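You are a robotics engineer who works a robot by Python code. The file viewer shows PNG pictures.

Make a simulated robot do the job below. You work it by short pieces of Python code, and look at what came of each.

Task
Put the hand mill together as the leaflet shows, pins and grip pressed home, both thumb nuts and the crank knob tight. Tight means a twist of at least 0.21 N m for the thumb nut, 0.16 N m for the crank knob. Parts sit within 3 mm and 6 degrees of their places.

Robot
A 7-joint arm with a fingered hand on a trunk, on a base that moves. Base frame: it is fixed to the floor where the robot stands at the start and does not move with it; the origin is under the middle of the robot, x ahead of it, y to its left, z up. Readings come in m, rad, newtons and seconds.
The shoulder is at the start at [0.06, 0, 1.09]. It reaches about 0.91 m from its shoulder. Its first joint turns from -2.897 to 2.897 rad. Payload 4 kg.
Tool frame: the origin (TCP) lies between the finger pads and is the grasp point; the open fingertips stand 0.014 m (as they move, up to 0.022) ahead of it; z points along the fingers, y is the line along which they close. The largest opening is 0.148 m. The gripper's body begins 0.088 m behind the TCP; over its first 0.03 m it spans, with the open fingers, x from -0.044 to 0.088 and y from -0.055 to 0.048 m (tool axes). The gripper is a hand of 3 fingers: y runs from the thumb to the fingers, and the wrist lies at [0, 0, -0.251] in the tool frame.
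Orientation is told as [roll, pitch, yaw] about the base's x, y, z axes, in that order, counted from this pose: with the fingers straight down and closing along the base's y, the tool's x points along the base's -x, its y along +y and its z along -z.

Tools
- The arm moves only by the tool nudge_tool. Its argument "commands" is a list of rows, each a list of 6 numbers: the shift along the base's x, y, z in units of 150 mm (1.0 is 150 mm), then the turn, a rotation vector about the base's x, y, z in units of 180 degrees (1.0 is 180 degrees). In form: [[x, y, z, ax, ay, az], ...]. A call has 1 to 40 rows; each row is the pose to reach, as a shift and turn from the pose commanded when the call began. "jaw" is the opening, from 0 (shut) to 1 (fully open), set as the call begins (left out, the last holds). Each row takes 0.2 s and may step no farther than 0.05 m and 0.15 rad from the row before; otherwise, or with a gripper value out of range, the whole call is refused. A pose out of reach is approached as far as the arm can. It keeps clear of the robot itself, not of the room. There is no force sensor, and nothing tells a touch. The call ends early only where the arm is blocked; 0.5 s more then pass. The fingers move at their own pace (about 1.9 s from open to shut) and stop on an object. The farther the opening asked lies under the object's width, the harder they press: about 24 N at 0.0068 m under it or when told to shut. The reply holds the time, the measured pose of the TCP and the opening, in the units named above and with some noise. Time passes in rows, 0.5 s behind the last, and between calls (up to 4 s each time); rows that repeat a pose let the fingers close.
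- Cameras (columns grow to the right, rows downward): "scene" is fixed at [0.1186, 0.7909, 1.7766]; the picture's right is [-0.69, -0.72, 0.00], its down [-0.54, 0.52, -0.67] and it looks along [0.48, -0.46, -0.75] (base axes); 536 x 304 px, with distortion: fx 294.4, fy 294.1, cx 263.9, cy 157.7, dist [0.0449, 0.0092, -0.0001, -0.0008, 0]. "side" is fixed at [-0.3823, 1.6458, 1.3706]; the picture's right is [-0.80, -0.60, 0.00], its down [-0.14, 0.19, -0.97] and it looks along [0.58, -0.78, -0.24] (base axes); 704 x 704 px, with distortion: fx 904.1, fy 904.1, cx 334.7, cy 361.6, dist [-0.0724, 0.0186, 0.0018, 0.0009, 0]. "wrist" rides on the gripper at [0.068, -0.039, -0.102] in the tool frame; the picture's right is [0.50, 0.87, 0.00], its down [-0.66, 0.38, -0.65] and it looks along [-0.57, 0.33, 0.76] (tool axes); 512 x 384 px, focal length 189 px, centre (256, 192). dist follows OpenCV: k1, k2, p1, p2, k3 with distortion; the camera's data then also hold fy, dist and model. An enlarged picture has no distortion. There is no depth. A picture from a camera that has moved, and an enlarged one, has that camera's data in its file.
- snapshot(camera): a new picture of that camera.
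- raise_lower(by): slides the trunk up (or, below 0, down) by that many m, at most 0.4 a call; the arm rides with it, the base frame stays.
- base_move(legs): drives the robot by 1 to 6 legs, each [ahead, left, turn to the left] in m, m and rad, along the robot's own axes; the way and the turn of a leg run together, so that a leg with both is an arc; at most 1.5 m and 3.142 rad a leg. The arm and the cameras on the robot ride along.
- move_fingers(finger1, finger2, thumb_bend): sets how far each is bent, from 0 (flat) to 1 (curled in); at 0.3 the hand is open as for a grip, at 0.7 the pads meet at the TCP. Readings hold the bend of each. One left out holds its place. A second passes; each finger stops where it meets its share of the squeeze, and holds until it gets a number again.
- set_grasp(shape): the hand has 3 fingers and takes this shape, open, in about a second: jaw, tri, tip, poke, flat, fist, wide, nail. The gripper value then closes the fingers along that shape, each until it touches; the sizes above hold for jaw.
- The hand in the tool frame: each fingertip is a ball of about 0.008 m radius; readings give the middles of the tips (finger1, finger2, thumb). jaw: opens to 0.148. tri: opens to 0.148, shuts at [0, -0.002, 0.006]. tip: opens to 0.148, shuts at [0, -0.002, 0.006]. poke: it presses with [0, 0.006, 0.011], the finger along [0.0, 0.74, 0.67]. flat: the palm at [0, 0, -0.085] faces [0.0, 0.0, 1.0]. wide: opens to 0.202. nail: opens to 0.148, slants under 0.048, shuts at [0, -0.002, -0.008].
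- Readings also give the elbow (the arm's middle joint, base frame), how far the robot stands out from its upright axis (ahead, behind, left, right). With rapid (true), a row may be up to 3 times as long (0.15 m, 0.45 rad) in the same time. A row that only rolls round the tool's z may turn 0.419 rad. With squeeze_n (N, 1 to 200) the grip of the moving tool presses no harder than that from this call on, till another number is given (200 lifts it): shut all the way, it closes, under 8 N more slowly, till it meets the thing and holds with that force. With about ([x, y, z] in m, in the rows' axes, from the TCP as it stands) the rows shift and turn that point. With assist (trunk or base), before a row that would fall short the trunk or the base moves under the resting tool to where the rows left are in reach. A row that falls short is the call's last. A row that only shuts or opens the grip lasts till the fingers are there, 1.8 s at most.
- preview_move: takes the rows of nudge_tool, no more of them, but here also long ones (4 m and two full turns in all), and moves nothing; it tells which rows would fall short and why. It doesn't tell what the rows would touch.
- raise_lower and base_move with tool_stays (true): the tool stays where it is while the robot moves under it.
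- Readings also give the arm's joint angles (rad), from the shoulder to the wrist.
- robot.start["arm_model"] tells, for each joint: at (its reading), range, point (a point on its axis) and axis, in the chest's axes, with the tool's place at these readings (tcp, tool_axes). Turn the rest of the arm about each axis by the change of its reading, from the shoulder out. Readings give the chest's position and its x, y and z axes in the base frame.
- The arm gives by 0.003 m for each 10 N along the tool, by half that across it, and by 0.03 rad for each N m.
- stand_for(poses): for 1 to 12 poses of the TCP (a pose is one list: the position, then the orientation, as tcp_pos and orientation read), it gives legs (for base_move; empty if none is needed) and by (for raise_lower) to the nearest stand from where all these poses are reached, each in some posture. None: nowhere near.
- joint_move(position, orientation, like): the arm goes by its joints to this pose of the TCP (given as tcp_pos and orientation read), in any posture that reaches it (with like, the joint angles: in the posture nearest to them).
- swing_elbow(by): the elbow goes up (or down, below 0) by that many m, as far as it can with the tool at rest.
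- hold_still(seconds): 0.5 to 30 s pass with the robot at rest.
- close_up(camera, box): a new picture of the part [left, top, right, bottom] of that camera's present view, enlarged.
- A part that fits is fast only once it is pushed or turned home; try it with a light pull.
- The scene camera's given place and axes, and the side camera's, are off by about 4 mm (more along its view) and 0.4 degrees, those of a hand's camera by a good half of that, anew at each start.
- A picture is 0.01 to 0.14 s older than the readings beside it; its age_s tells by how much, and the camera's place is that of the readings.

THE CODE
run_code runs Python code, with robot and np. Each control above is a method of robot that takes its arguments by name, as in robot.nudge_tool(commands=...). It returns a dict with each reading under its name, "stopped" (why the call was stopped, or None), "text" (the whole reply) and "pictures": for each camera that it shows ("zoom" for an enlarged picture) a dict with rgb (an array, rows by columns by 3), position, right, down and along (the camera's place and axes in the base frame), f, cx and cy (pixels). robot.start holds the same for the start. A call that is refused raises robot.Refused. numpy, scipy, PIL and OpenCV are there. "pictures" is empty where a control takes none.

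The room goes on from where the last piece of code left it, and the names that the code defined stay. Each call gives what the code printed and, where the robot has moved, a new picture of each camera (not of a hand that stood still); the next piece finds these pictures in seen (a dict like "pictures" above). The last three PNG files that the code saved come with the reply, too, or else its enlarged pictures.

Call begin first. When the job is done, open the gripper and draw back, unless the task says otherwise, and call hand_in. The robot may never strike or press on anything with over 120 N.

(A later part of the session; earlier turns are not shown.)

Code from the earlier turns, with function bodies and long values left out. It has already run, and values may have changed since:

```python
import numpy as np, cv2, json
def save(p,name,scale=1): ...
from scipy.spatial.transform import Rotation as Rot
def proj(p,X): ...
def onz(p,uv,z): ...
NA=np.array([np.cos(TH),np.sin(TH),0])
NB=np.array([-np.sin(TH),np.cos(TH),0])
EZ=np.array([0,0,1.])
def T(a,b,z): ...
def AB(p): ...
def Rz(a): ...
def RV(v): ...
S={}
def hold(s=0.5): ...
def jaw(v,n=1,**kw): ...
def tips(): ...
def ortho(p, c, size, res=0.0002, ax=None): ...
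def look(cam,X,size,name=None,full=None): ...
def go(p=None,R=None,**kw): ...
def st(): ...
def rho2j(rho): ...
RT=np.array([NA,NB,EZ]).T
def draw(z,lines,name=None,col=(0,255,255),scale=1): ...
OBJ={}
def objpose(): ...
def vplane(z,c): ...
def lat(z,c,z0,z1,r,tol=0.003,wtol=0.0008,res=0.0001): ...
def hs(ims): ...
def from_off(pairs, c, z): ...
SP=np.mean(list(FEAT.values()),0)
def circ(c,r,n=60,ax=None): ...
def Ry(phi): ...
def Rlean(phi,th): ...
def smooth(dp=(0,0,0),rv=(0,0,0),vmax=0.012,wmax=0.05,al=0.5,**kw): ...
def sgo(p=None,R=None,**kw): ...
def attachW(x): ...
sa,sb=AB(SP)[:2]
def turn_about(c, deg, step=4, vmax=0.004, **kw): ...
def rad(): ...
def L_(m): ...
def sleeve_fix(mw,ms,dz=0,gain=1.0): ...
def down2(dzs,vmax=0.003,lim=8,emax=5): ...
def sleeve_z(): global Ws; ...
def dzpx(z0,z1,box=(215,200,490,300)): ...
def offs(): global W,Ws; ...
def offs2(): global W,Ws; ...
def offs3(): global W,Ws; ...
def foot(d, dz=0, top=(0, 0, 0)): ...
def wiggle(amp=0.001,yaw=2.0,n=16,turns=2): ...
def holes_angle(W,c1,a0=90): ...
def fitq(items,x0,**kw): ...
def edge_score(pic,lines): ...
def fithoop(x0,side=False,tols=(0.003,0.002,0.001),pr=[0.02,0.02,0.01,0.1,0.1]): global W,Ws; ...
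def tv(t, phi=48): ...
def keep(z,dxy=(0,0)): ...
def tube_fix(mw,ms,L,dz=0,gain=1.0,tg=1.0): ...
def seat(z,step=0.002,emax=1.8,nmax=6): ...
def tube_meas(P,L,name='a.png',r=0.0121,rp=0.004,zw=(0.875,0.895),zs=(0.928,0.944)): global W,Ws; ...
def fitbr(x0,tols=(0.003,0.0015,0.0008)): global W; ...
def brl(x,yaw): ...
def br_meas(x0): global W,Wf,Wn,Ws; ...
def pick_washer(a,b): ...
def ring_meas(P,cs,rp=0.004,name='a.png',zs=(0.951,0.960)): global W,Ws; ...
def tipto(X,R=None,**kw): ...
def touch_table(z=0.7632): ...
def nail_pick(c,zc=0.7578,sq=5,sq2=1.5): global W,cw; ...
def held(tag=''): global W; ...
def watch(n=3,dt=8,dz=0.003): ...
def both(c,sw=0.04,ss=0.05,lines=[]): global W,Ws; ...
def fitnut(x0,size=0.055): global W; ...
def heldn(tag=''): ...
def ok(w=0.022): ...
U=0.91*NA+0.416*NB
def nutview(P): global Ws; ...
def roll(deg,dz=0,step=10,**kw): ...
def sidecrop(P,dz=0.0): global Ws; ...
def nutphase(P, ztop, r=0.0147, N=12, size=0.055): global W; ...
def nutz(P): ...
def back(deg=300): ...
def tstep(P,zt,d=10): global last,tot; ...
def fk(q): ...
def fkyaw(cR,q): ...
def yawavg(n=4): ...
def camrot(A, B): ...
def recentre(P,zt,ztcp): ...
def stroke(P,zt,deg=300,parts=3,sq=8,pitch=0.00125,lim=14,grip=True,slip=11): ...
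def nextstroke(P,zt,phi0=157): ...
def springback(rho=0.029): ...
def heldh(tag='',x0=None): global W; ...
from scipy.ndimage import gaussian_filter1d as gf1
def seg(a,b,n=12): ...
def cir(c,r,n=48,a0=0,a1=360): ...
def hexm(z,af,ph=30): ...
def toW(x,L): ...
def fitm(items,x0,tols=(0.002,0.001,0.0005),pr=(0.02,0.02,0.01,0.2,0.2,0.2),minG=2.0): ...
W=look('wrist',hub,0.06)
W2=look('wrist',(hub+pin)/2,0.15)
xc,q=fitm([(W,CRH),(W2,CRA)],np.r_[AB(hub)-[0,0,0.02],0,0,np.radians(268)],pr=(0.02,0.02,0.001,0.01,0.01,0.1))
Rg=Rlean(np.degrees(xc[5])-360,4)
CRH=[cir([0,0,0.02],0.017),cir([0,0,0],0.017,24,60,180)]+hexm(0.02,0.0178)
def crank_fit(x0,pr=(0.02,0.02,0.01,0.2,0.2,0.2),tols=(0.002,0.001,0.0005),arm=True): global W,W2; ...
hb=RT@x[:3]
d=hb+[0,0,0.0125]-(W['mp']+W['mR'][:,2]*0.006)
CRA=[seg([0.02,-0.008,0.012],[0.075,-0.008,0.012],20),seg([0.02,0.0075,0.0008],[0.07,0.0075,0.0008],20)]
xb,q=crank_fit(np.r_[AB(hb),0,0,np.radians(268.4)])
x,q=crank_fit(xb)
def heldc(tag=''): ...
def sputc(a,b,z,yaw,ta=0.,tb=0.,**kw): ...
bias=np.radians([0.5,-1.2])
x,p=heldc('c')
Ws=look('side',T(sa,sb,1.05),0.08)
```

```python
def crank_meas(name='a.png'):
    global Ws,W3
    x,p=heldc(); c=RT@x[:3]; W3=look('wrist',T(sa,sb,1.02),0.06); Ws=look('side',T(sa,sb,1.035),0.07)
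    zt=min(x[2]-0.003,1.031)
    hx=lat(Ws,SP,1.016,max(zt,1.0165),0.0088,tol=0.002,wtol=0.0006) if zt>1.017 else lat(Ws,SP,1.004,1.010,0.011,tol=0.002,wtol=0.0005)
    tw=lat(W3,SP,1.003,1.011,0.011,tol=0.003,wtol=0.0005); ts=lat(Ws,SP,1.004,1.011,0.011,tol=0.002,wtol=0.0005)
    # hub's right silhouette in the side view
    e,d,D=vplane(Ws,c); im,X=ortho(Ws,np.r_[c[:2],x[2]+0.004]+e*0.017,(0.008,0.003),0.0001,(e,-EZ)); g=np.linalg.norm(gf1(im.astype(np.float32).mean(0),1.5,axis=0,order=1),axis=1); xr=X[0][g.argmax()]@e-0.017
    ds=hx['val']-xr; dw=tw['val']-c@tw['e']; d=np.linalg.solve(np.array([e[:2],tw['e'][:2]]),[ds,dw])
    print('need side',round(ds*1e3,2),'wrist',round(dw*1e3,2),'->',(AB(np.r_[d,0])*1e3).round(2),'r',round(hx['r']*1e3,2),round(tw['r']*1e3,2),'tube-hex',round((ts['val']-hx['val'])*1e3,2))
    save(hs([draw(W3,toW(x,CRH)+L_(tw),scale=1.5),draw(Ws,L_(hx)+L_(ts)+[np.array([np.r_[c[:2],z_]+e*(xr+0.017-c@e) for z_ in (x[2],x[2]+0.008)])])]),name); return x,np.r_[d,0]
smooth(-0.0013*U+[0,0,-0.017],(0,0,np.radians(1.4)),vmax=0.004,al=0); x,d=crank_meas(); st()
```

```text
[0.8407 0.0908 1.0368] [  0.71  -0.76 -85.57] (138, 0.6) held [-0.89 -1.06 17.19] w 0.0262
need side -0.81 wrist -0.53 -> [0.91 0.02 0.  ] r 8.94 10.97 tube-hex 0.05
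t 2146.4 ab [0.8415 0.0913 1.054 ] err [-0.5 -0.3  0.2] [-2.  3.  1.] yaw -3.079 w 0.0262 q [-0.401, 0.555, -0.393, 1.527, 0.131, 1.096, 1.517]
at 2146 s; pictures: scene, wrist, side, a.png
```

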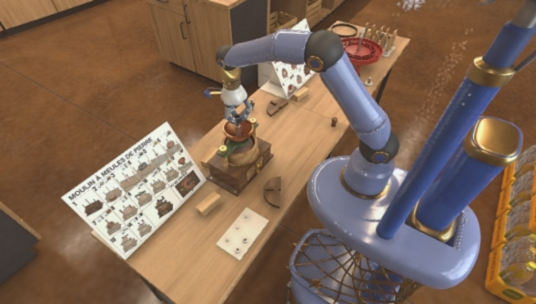

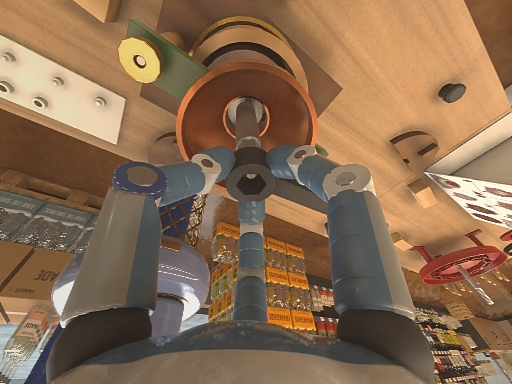

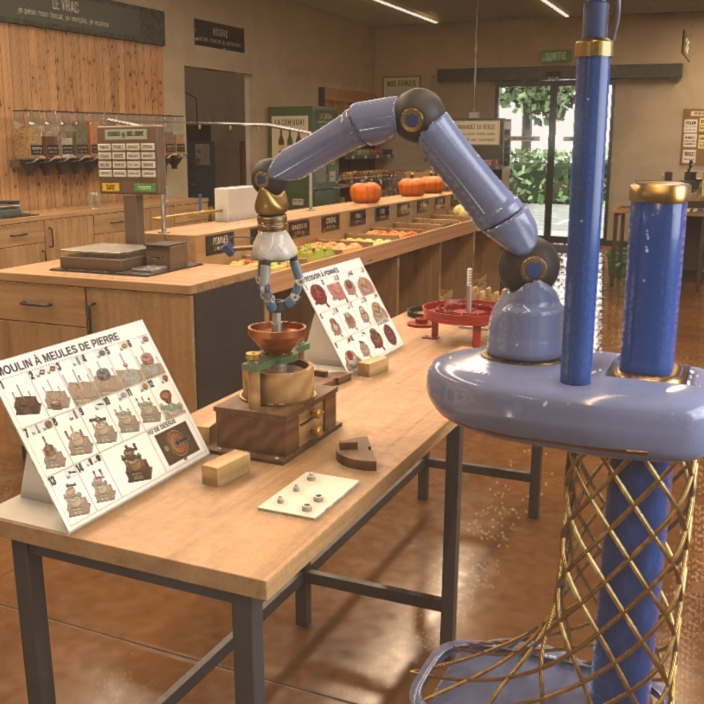

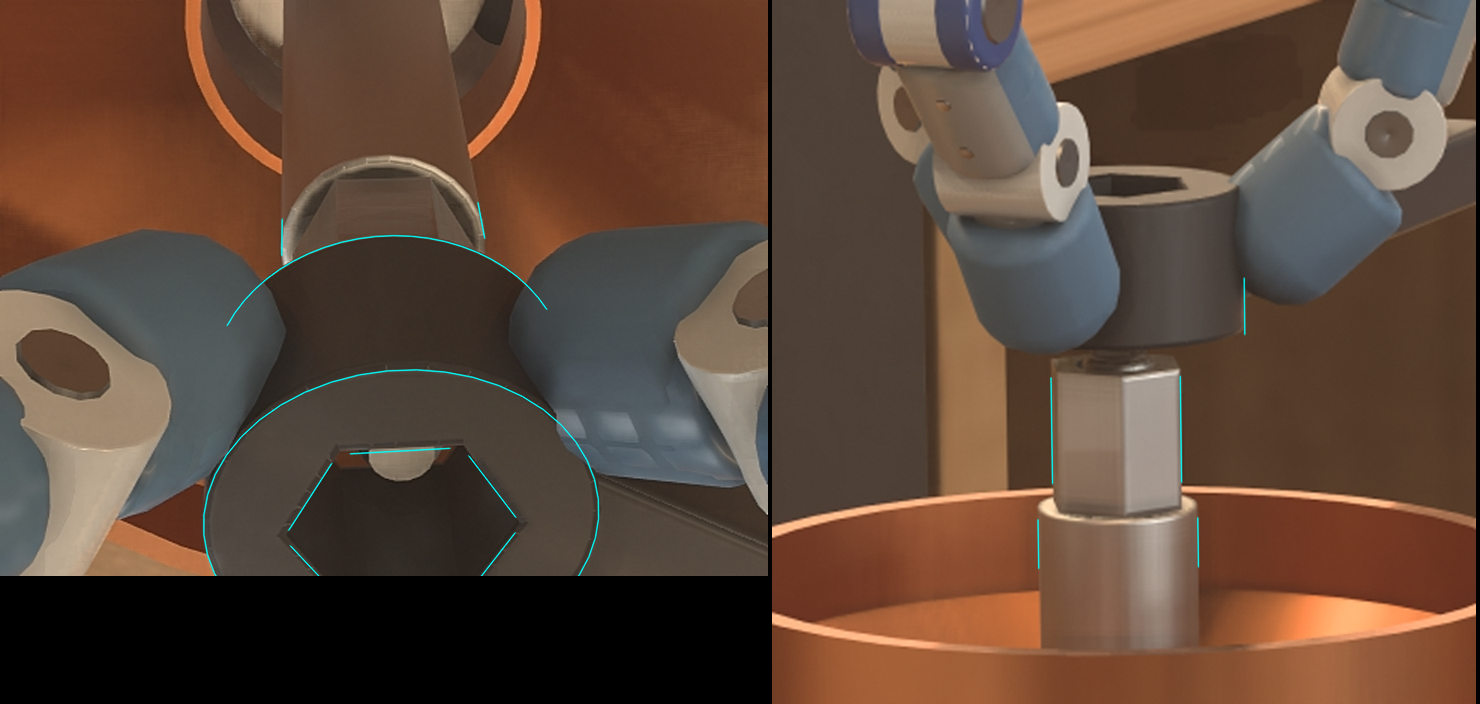

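```python
smooth(d*0.85+[0,0,-0.0025],vmax=0.002,al=0); x,d=crank_meas(); st()
if np.linalg.norm(d)>0.00035: smooth(d*0.8,vmax=0.002,al=0); x,d=crank_meas(); st()
```

```text
[0.8418 0.0915 1.0347] [  0.73  -0.82 -85.6 ] (136, 0.6) held [-0.83 -1.1  17.09] w 0.0262
need side 0.12 wrist -0.4 -> [ 0.1  -0.42  0.  ] r 8.51 11.07 tube-hex -0.38
t 2147.5 ab [0.8426 0.0919 1.0519] err [-0.2  0.4  0.6] [-2.  3.  2.] yaw -3.078 w 0.0262 q [-0.401, 0.56, -0.391, 1.529, 0.133, 1.091, 1.517]
 [0.8406 0.0901 1.0351] [  0.54  -0.89 -85.54] (138, 0.65) held [-0.88 -1.06 17.09] w 0.0262
need side -0.45 wrist -0.37 -> [ 0.54 -0.05  0.  ] r 8.51 10.91 tube-hex -0.39
t 2148.5 ab [0.8414 0.0905 1.0523] err [-1.5 -0.7  1. ] [-3.  2.  2.] yaw -3.078 w 0.0262 q [-0.401, 0.559, -0.391, 1.532, 0.133, 1.089, 1.517]
at 2149 s; pictures: scene, wrist, side, a.png
```

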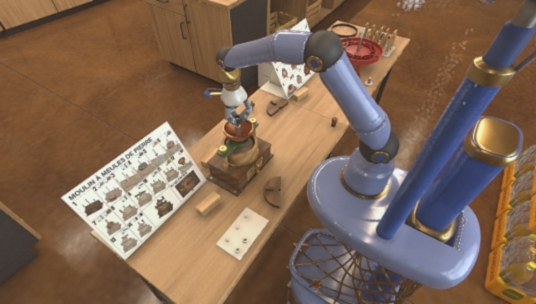

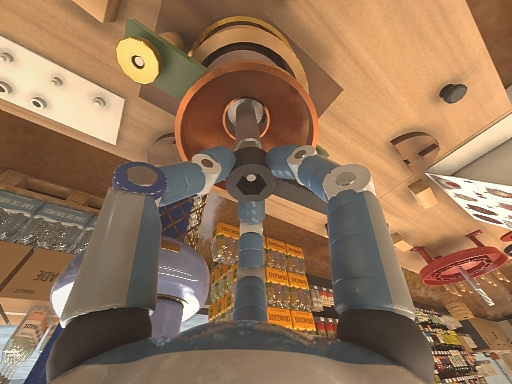

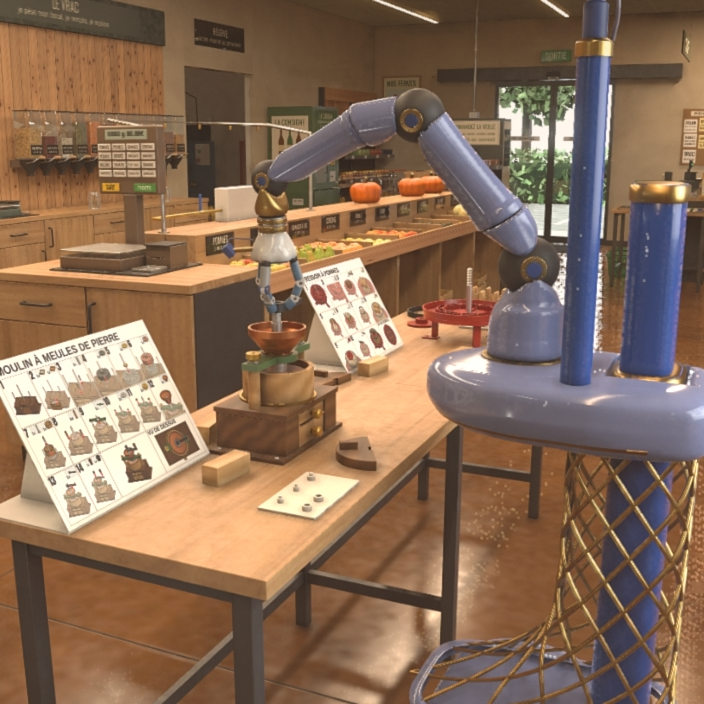

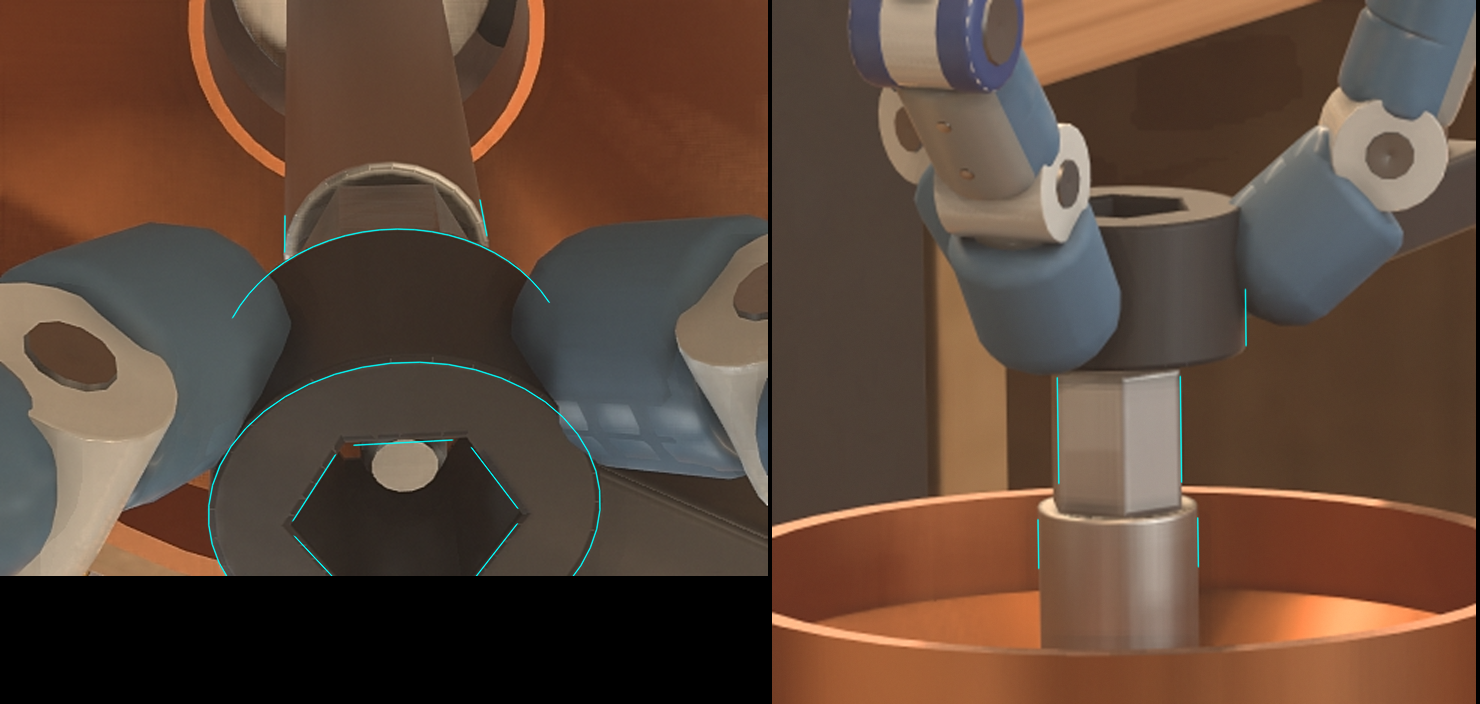

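```python
def crank_meas(name='a.png'):
    global Ws,W3
    x,p=heldc(); c=RT@x[:3]; W3=look('wrist',T(sa,sb,1.02),0.06); Ws=look('side',T(sa,sb,1.03),0.07)
    tw=lat(W3,SP,1.001,1.009,0.011,tol=0.003,wtol=0.0005); ts=lat(Ws,SP,1.002,1.009,0.011,tol=0.002,wtol=0.0005)
    e,d,D=vplane(Ws,c); im,X=ortho(Ws,np.r_[c[:2],x[2]+0.003]+e*0.017,(0.008,0.003),0.0001,(e,-EZ)); g=np.linalg.norm(gf1(im.astype(np.float32).mean(0),1.5,axis=0,order=1),axis=1); xr=X[0][g.argmax()]@e-0.017
    ds=ts['val']-0.0001-xr; dw=tw['val']-c@tw['e']; d=np.linalg.solve(np.array([e[:2],tw['e'][:2]]),[ds,dw])
    print('   need side',round(ds*1e3,2),'wrist',round(dw*1e3,2),'->',(AB(np.r_[d,0])*1e3).round(2),'z',S['mp'][2].round(4),'err',S['err'].round(1),S['erot'].round(0))
    save(hs([draw(W3,toW(x,CRH)+L_(tw),scale=1.5),draw(Ws,L_(ts)+[np.array([np.r_[c[:2],z_]+e*(xr+0.017-c@e) for z_ in (x[2],x[2]+0.008)])])]),name); return x,np.r_[d,0]
smooth(0.0008*NA+0.0002*NB,vmax=0.002,al=0); x,d=crank_meas()
if np.linalg.norm(d)>0.0004: smooth(d*0.7,vmax=0.002,al=0); x,d=crank_meas()
for k in range(4):
    smooth((0,0,-0.0013),vmax=0.002,al=0); x,d=crank_meas()
    if S['err'][2]>2.0: break
```

```text
[0.8426 0.0906 1.0341] [  0.73  -0.86 -85.77] (136, 0.62) held [-0.85 -1.09 17.07] w 0.0262
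   need side -0.19 wrist -0.15 -> [ 0.23 -0.02  0.  ] z 1.0512 err [-0.3 -0.4 -0.1] [-2.  3.  2.]
 [0.8429 0.0907 1.0339] [  0.75  -0.84 -85.75] (136, 0.62) held [-0.9  -1.08 17.15] w 0.0262
   need side 0.06 wrist -0.07 -> [-0.01 -0.1   0.  ] z 1.0511 err [-0.  -0.3  1.1] [-2.  3.  2.]
 [0.843  0.0917 1.0327] [  0.47  -0.89 -85.68] (136, 0.6) held [-0.91 -1.02 17.04] w 0.0262
   need side 0.25 wrist 0.22 -> [-0.31  0.04  0.  ] z 1.0497 err [0.1 0.8 1. ] [-2.  2.  2.]
 [0.843  0.0916 1.0325] [  0.18  -0.96 -85.65] (136, 0.6) held [-0.94 -0.87 16.98] w 0.0265
   need side 0.27 wrist 0.27 -> [-0.35  0.08  0.  ] z 1.0495 err [0.1 0.9 2.1] [-4.  2.  2.]
at 2152 s; pictures: scene, wrist, side, a.png
```

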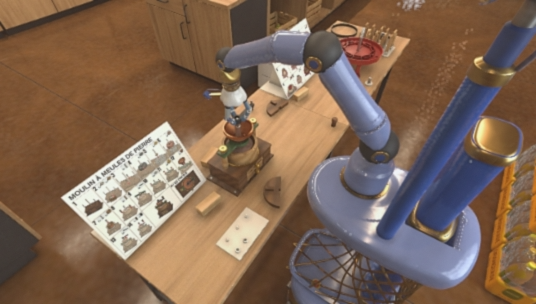

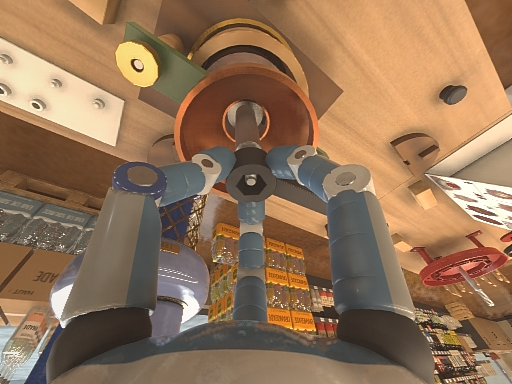

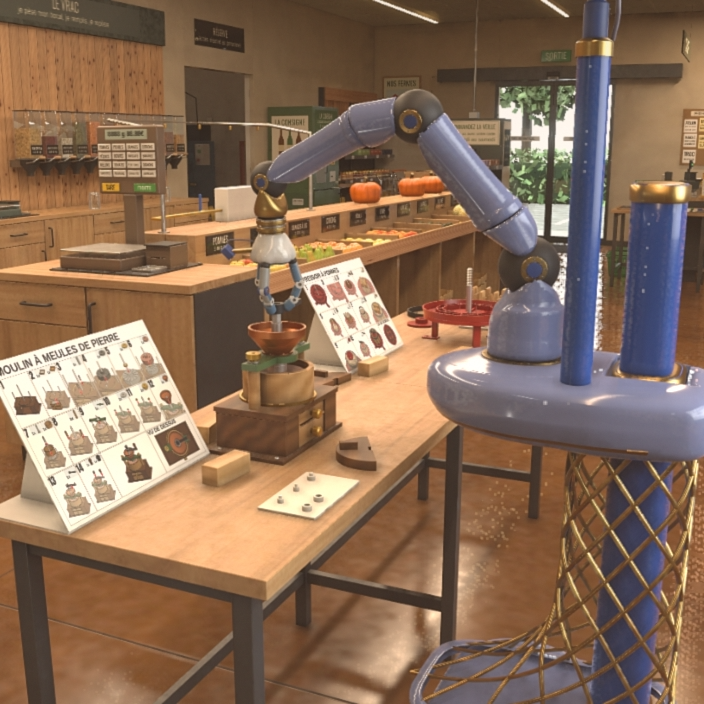

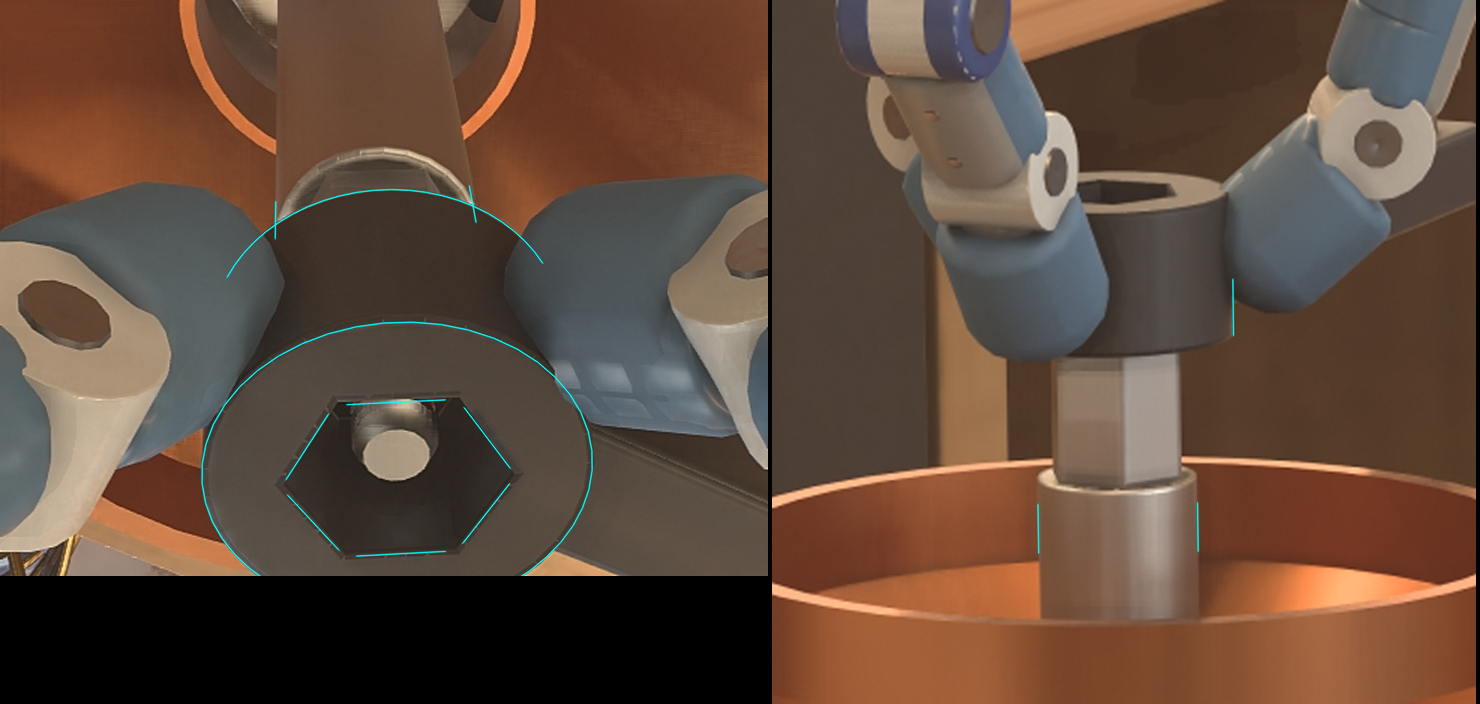

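```python
def ang(pic,u0,u1,z): d=AB(onz(pic,np.array(u1)/1.5,z)-onz(pic,np.array(u0)/1.5,z)); return round(np.degrees(np.arctan2(d[1],d[0]))%60,1)
print('sleeve',ang(W3,[322,171],[432,171],1.0128),'crank',ang(W3,[333,397],[461,393],1.0525),ang(W3,[345,558],[462,553],1.0525))
smooth(d*0.9+[0,0,0.0006],vmax=0.002,al=0); x,d=crank_meas()
for dg in (-2,-2,4,2,2):
    turn_about(SP,dg,step=0.7); x,d=crank_meas()
    if x[2]<1.0318: break
```

```text
sleeve 1.5 crank 2.8 3.1
 [0.8431 0.0916 1.0327] [  0.18  -0.97 -85.63] (137, 0.63) held [-0.87 -0.91 16.83] w 0.0265
   need side 0.31 wrist 0.28 -> [-0.38  0.06  0.  ] z 1.0495 err [0.5 0.8 1.5] [-4.  2.  2.]
 [0.8414 0.0904 1.0303] [  0.96  -0.88 -88.2 ] (136, 0.62) held [-0.94 -1.11 17.13] w 0.0261
   need side -0.16 wrist 0.41 -> [-0.06  0.45  0.  ] z 1.0475 err [-1.2 -0.6 -0.5] [-0. -0. -3.]
at 2153 s; pictures: scene, wrist, side, a.png
```

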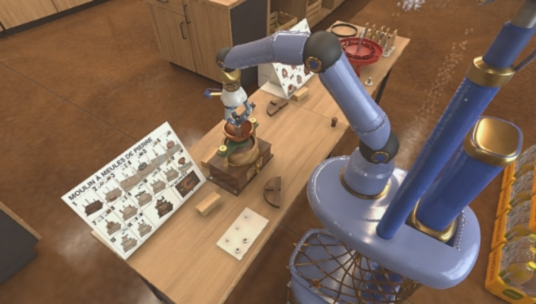

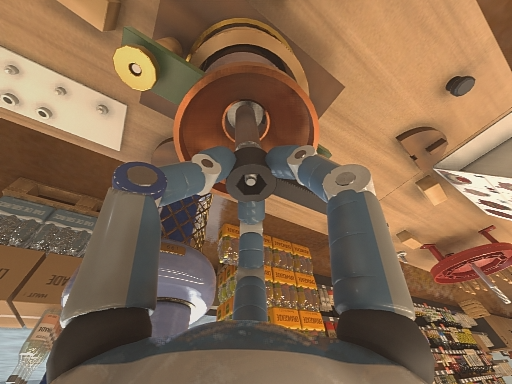

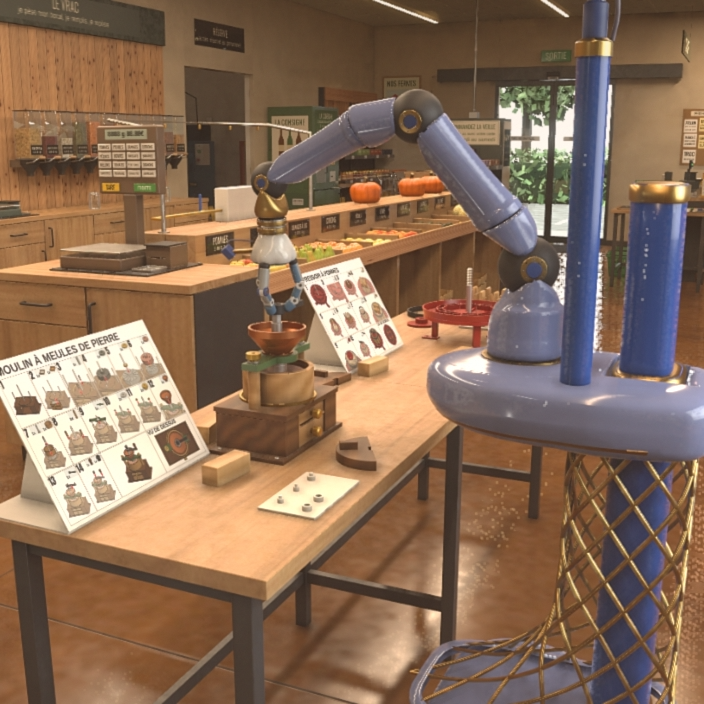

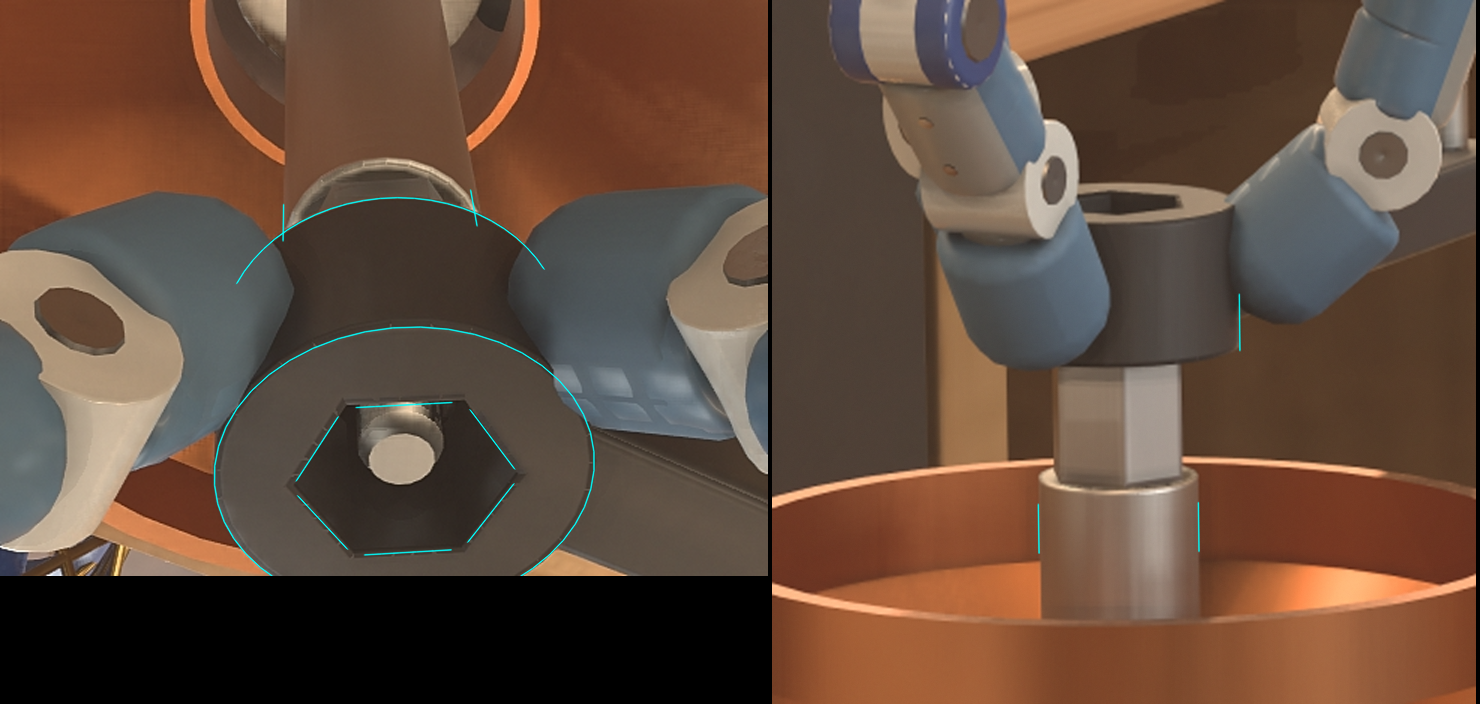

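```python
smooth(0.0003*NB,al=0)
for k in range(8):
    smooth((0,0,-0.0026),vmax=0.002,al=0); x,p=heldc(); print('   z',S['mp'][2].round(4),'err',S['err'].round(1),S['erot'].round(0))
    if S['err'][2]>2.5: break
W3=look('wrist',T(sa,sb,1.03),0.06); Ws=look('side',T(sa,sb,1.025),0.07); save(hs([draw(W3,[],scale=1.5),draw(Ws,[])]),'a.png')
```

```text
[0.8421 0.0912 1.0286] [  1.01  -0.87 -88.15] (138, 0.58) held [-0.93 -1.14 17.09] w 0.0261
   z 1.0457 err [-0.5 -0.2  0.3] [ 0. -1. -2.]
 [0.8421 0.0913 1.026 ] [  1.09  -0.92 -88.13] (137, 0.53) held [-0.89 -1.17 16.98] w 0.0261
   z 1.043 err [-0.6 -0.1  0.2] [ 0. -1. -1.]
 [0.8424 0.091  1.0231] [  0.9   -0.78 -87.87] (137, 0.59) held [-1.02 -1.02 17.03] w 0.0261
   z 1.0401 err [-0.1 -0.3 -0.1] [ 1. -1. -1.]
 [0.8412 0.0917 1.0205] [  0.77  -1.07 -87.87] (136, 0.57) held [-0.96 -0.97 17.13] w 0.0261
   z 1.0377 err [-1.3  0.4  0.1] [ 1. -1. -0.]
 [0.843  0.0912 1.0182] [  0.92  -0.9  -87.92] (133, 0.64) held [-1.17 -1.03 17.42] w 0.0261
   z 1.0356 err [ 0.7 -0.   0.6] [ 1.  0. -0.]
 [0.8427 0.0915 1.0152] [  1.08  -0.91 -87.6 ] (134, 0.54) held [-1.05 -0.96 17.38] w 0.0261
   z 1.0326 err [0.2 0.3 0.2] [ 1. -2. -1.]
 [0.8422 0.0899 1.0106] [  0.49  -1.72 -87.71] (135, 0.68) held [-1.83 -0.36 19.41] w 0.0261
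   z 1.0299 err [ 0.4 -0.5  0.1] [ 1. -1. -0.]
 [0.8423 0.0899 1.0106] [  0.74  -1.84 -88.19] (136, 0.67) held [-1.7  -0.43 18.91] w 0.0262
   z 1.0295 err [ 0.4 -0.6  2.3] [-2. -3. -0.]
at 2161 s; pictures: scene, wrist, side, a.png
```

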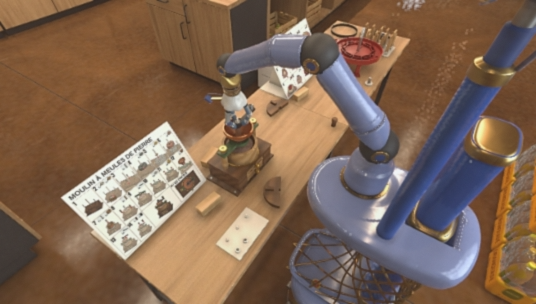

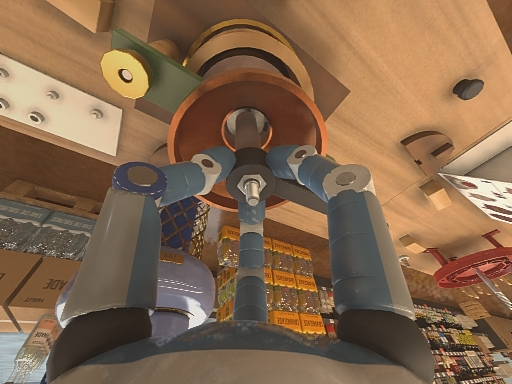

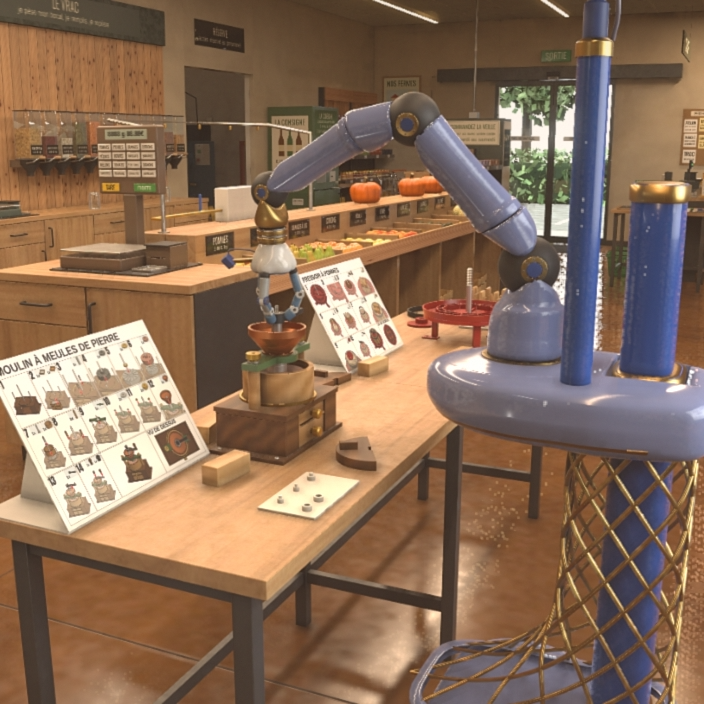

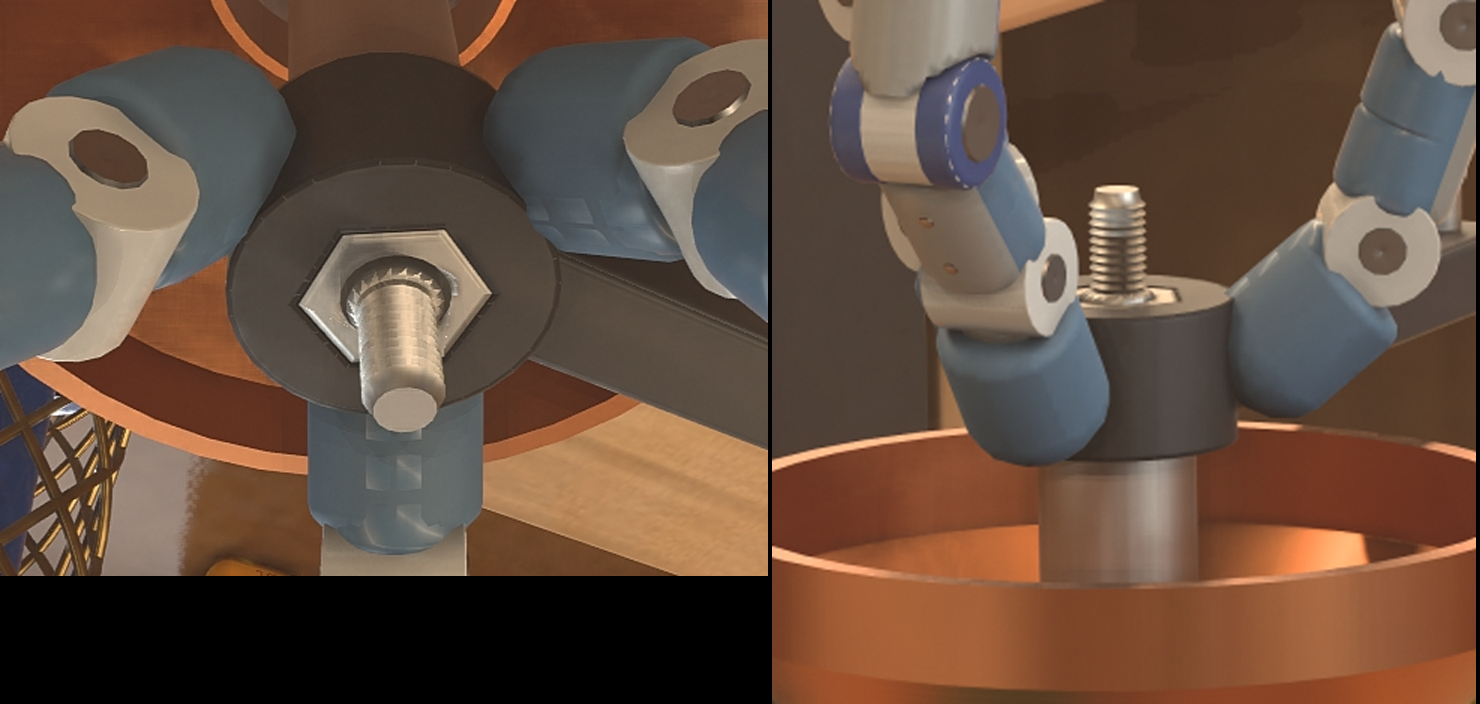

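```python
smooth((0,0,0.0015),al=0); jaw(rho2j(0.034),squeeze_n=200); hold(); smooth((0,0,0.05),vmax=0.012,al=0.7)
go(T(0.84,0.03,1.10),Ry(0)); go(T(0.845,-0.013,1.085),Ry(90)); st()
PIN=T(0.845,-0.013,1.043); both(PIN-[0,0,0.008],0.05,0.06); A=W; As=Ws
Wb=look('wrist',T(0.843,0.04,1.03),0.16,'b.png')
```

```text
t 2171.6 ab [ 0.8447 -0.0128  1.0845] err [-0.3  0.2 -0.5] [-3. -1.  4.] yaw 0.004 w 0.052 q [0.264, 0.511, 0.202, 1.463, -0.11, 1.176, -1.611]
at 2172 s; pictures: scene, wrist, side, a.png, b.png
```

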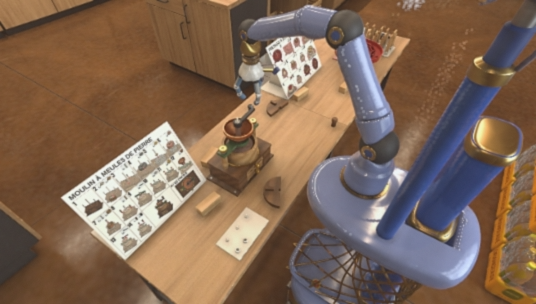

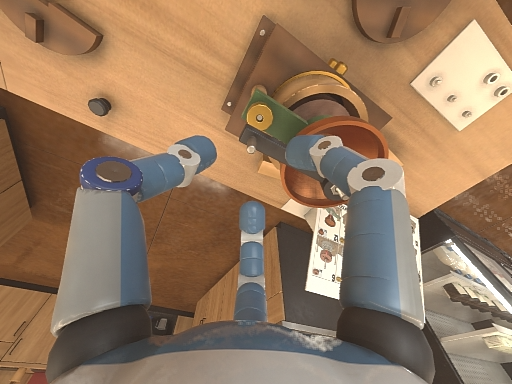

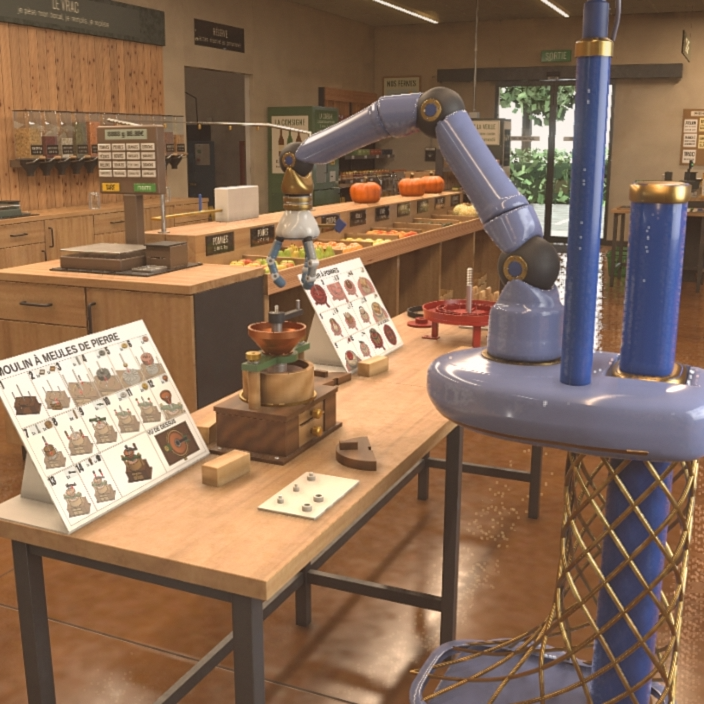

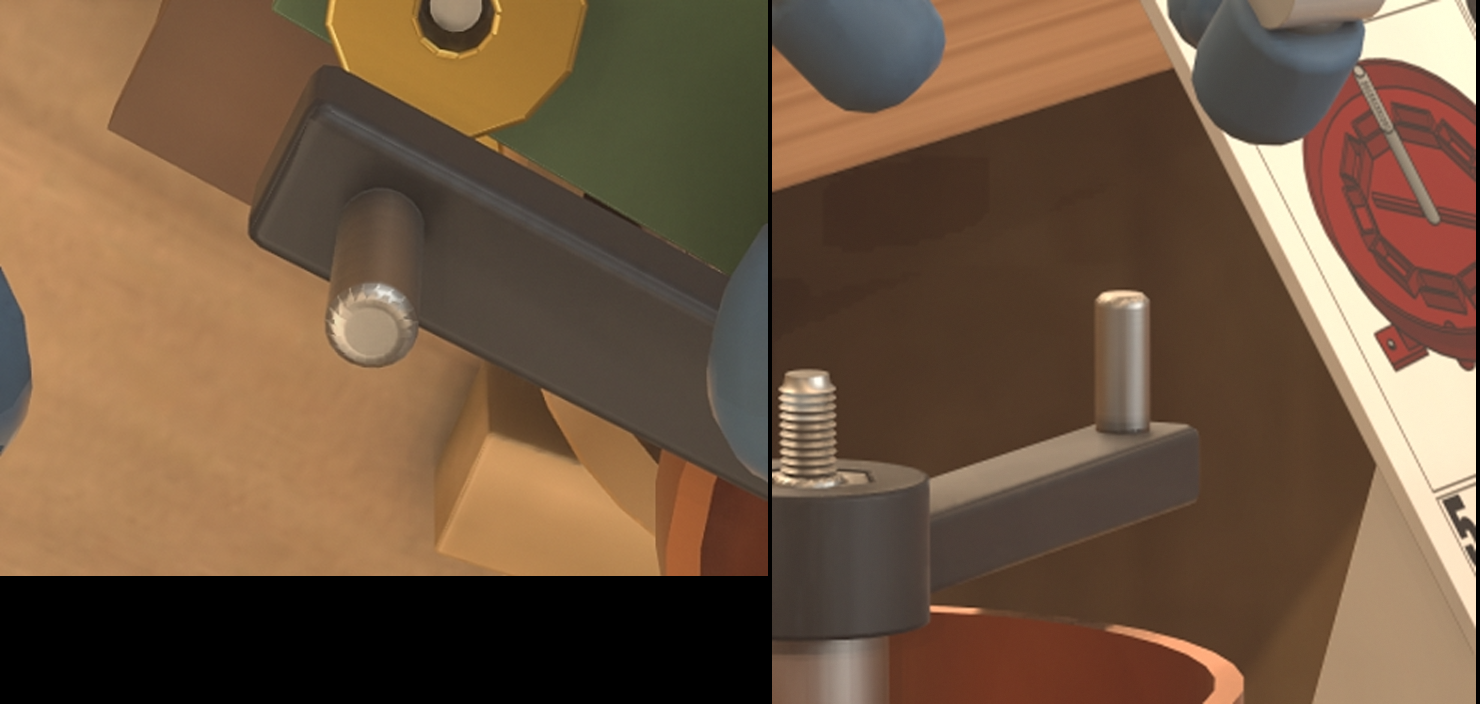

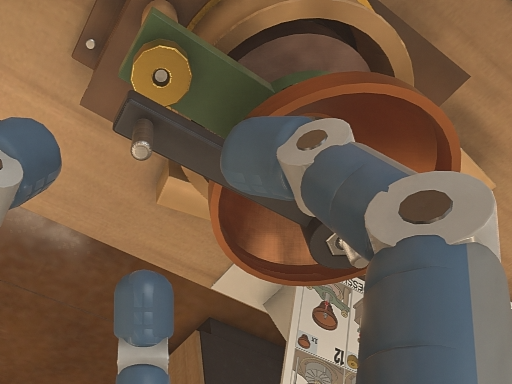

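```python
mw=lat(A,PIN,1.030,1.038,0.004,tol=0.003,wtol=0.0005); ms=lat(As,PIN,1.027,1.040,0.004,tol=0.003,wtol=0.0005); PIN=from_off([(A,mw['off']),(As,ms['off'])],PIN,1.043); print(AB(PIN),mw['r'],ms['r'])
def zat(pic,P,v):
    zs=np.arange(P[2]-0.06,P[2]+0.06,0.0001); uv=proj(pic,np.c_[np.tile(P[:2],(len(zs),1)),zs]); return round(zs[np.abs(uv[:,1]-v).argmin()],4)
print('top',zat(As,PIN,294),'base',zat(As,PIN,429),'yaw',np.degrees(np.arctan2(*(AB(PIN-SP)[1::-1]))))
G0=T(0.617,-0.394,0.79)
go(T(0.72,-0.25,1.05),Ry(60)); go(T(0.63,-0.33,0.86),Ry(-30)); st(); A=look('wrist',G0,0.08)
go(T(0.617,-0.394,0.86),Ry(60)); B=look('wrist',G0,0.08); Wc=look('scene',G0,0.1); st()
save(hs([draw(A,[],scale=1.45),draw(B,[],scale=1.45)]),'a.png'); save(Wc,'b.png')
```

```text
[ 0.8473 -0.0147  1.043 ] 0.003609171719516888 0.003984633510795918
top 1.0422 base 1.0223 yaw -86.91913530265889
t 2177.4 ab [ 0.6301 -0.33    0.8583] err [ 0.1  0.  -1.7] [ 5. -1.  1.] yaw -2.094 w 0.052 q [0.705, 0.819, -0.286, 1.761, 0.372, 0.62, -0.684]
t 2180.8 ab [ 0.6171 -0.3944  0.8622] err [ 0.1 -0.4  2.2] [1. 1. 2.] yaw -0.522 w 0.052 q [1.068, 0.883, 0.075, 1.555, -0.089, 0.707, -1.995]
at 2181 s; pictures: scene, wrist, side, a.png, b.png
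```

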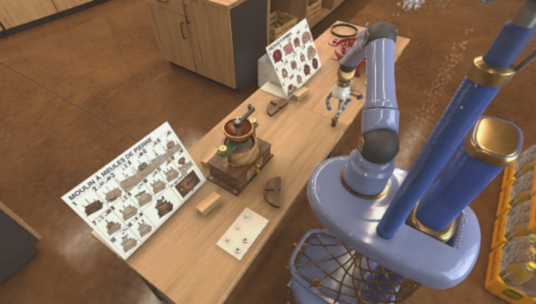

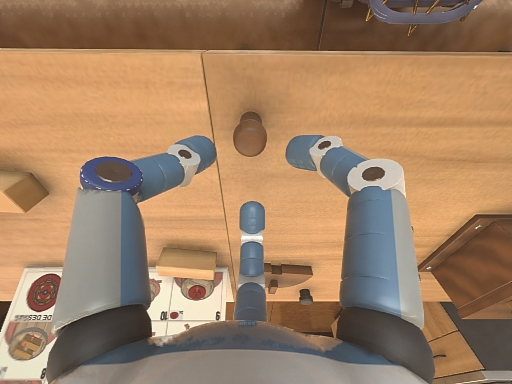

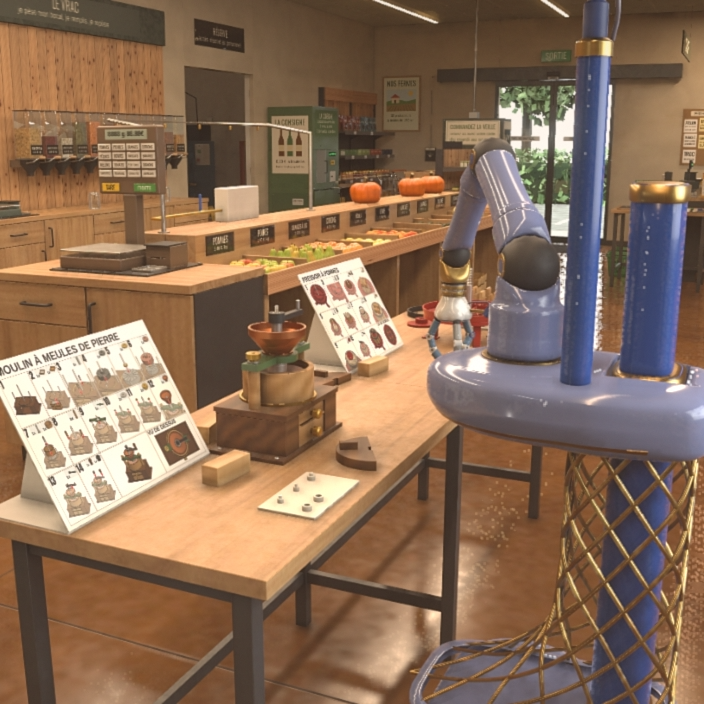

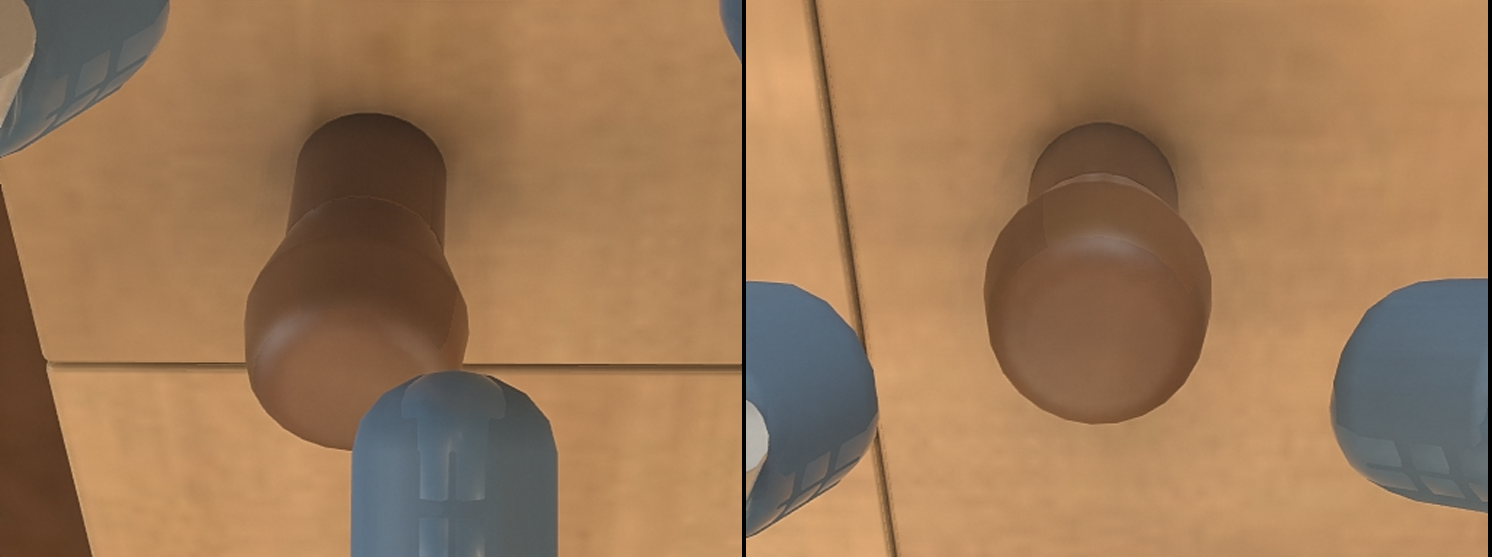

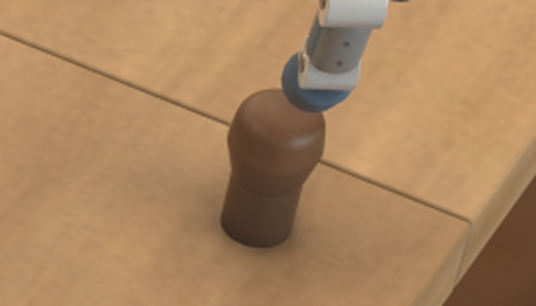

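```python
g0=onz(B,np.array([1103-746,122])/1.45,0.7606); print(AB(g0))
G0=np.r_[(g0+0.012*NA)[:2],0.7606]
mA=lat(A,G0,0.768,0.778,0.012,tol=0.004,wtol=0.0015); mB=lat(B,G0,0.762,0.765,0.012,tol=0.004,wtol=0.0015); print(mA['r'],mB['r'],mA['off'],mB['off'])
G0=from_off([(A,mA['off']),(B,mB['off'])],G0,0.7606); print(AB(G0))
prof=[(0,0.012),(0.024,0.012),(0.04,0.016),(0.052,0.014)]
L=[circ(G0+[0,0,h],r) for h,r in prof]
save(hs([draw(A,L,scale=1.45),draw(B,L,scale=1.45)]),'a.png'); save(draw(Wc,L,scale=2),'b.png')
```

```text
[ 0.6046 -0.3965  0.7606]
0.011894583804238064 0.012058305798113109 0.0010567048840719913 0.00015607806759941872
[ 0.6156 -0.3966  0.7606]
at 2181 s; pictures: a.png, b.png
```

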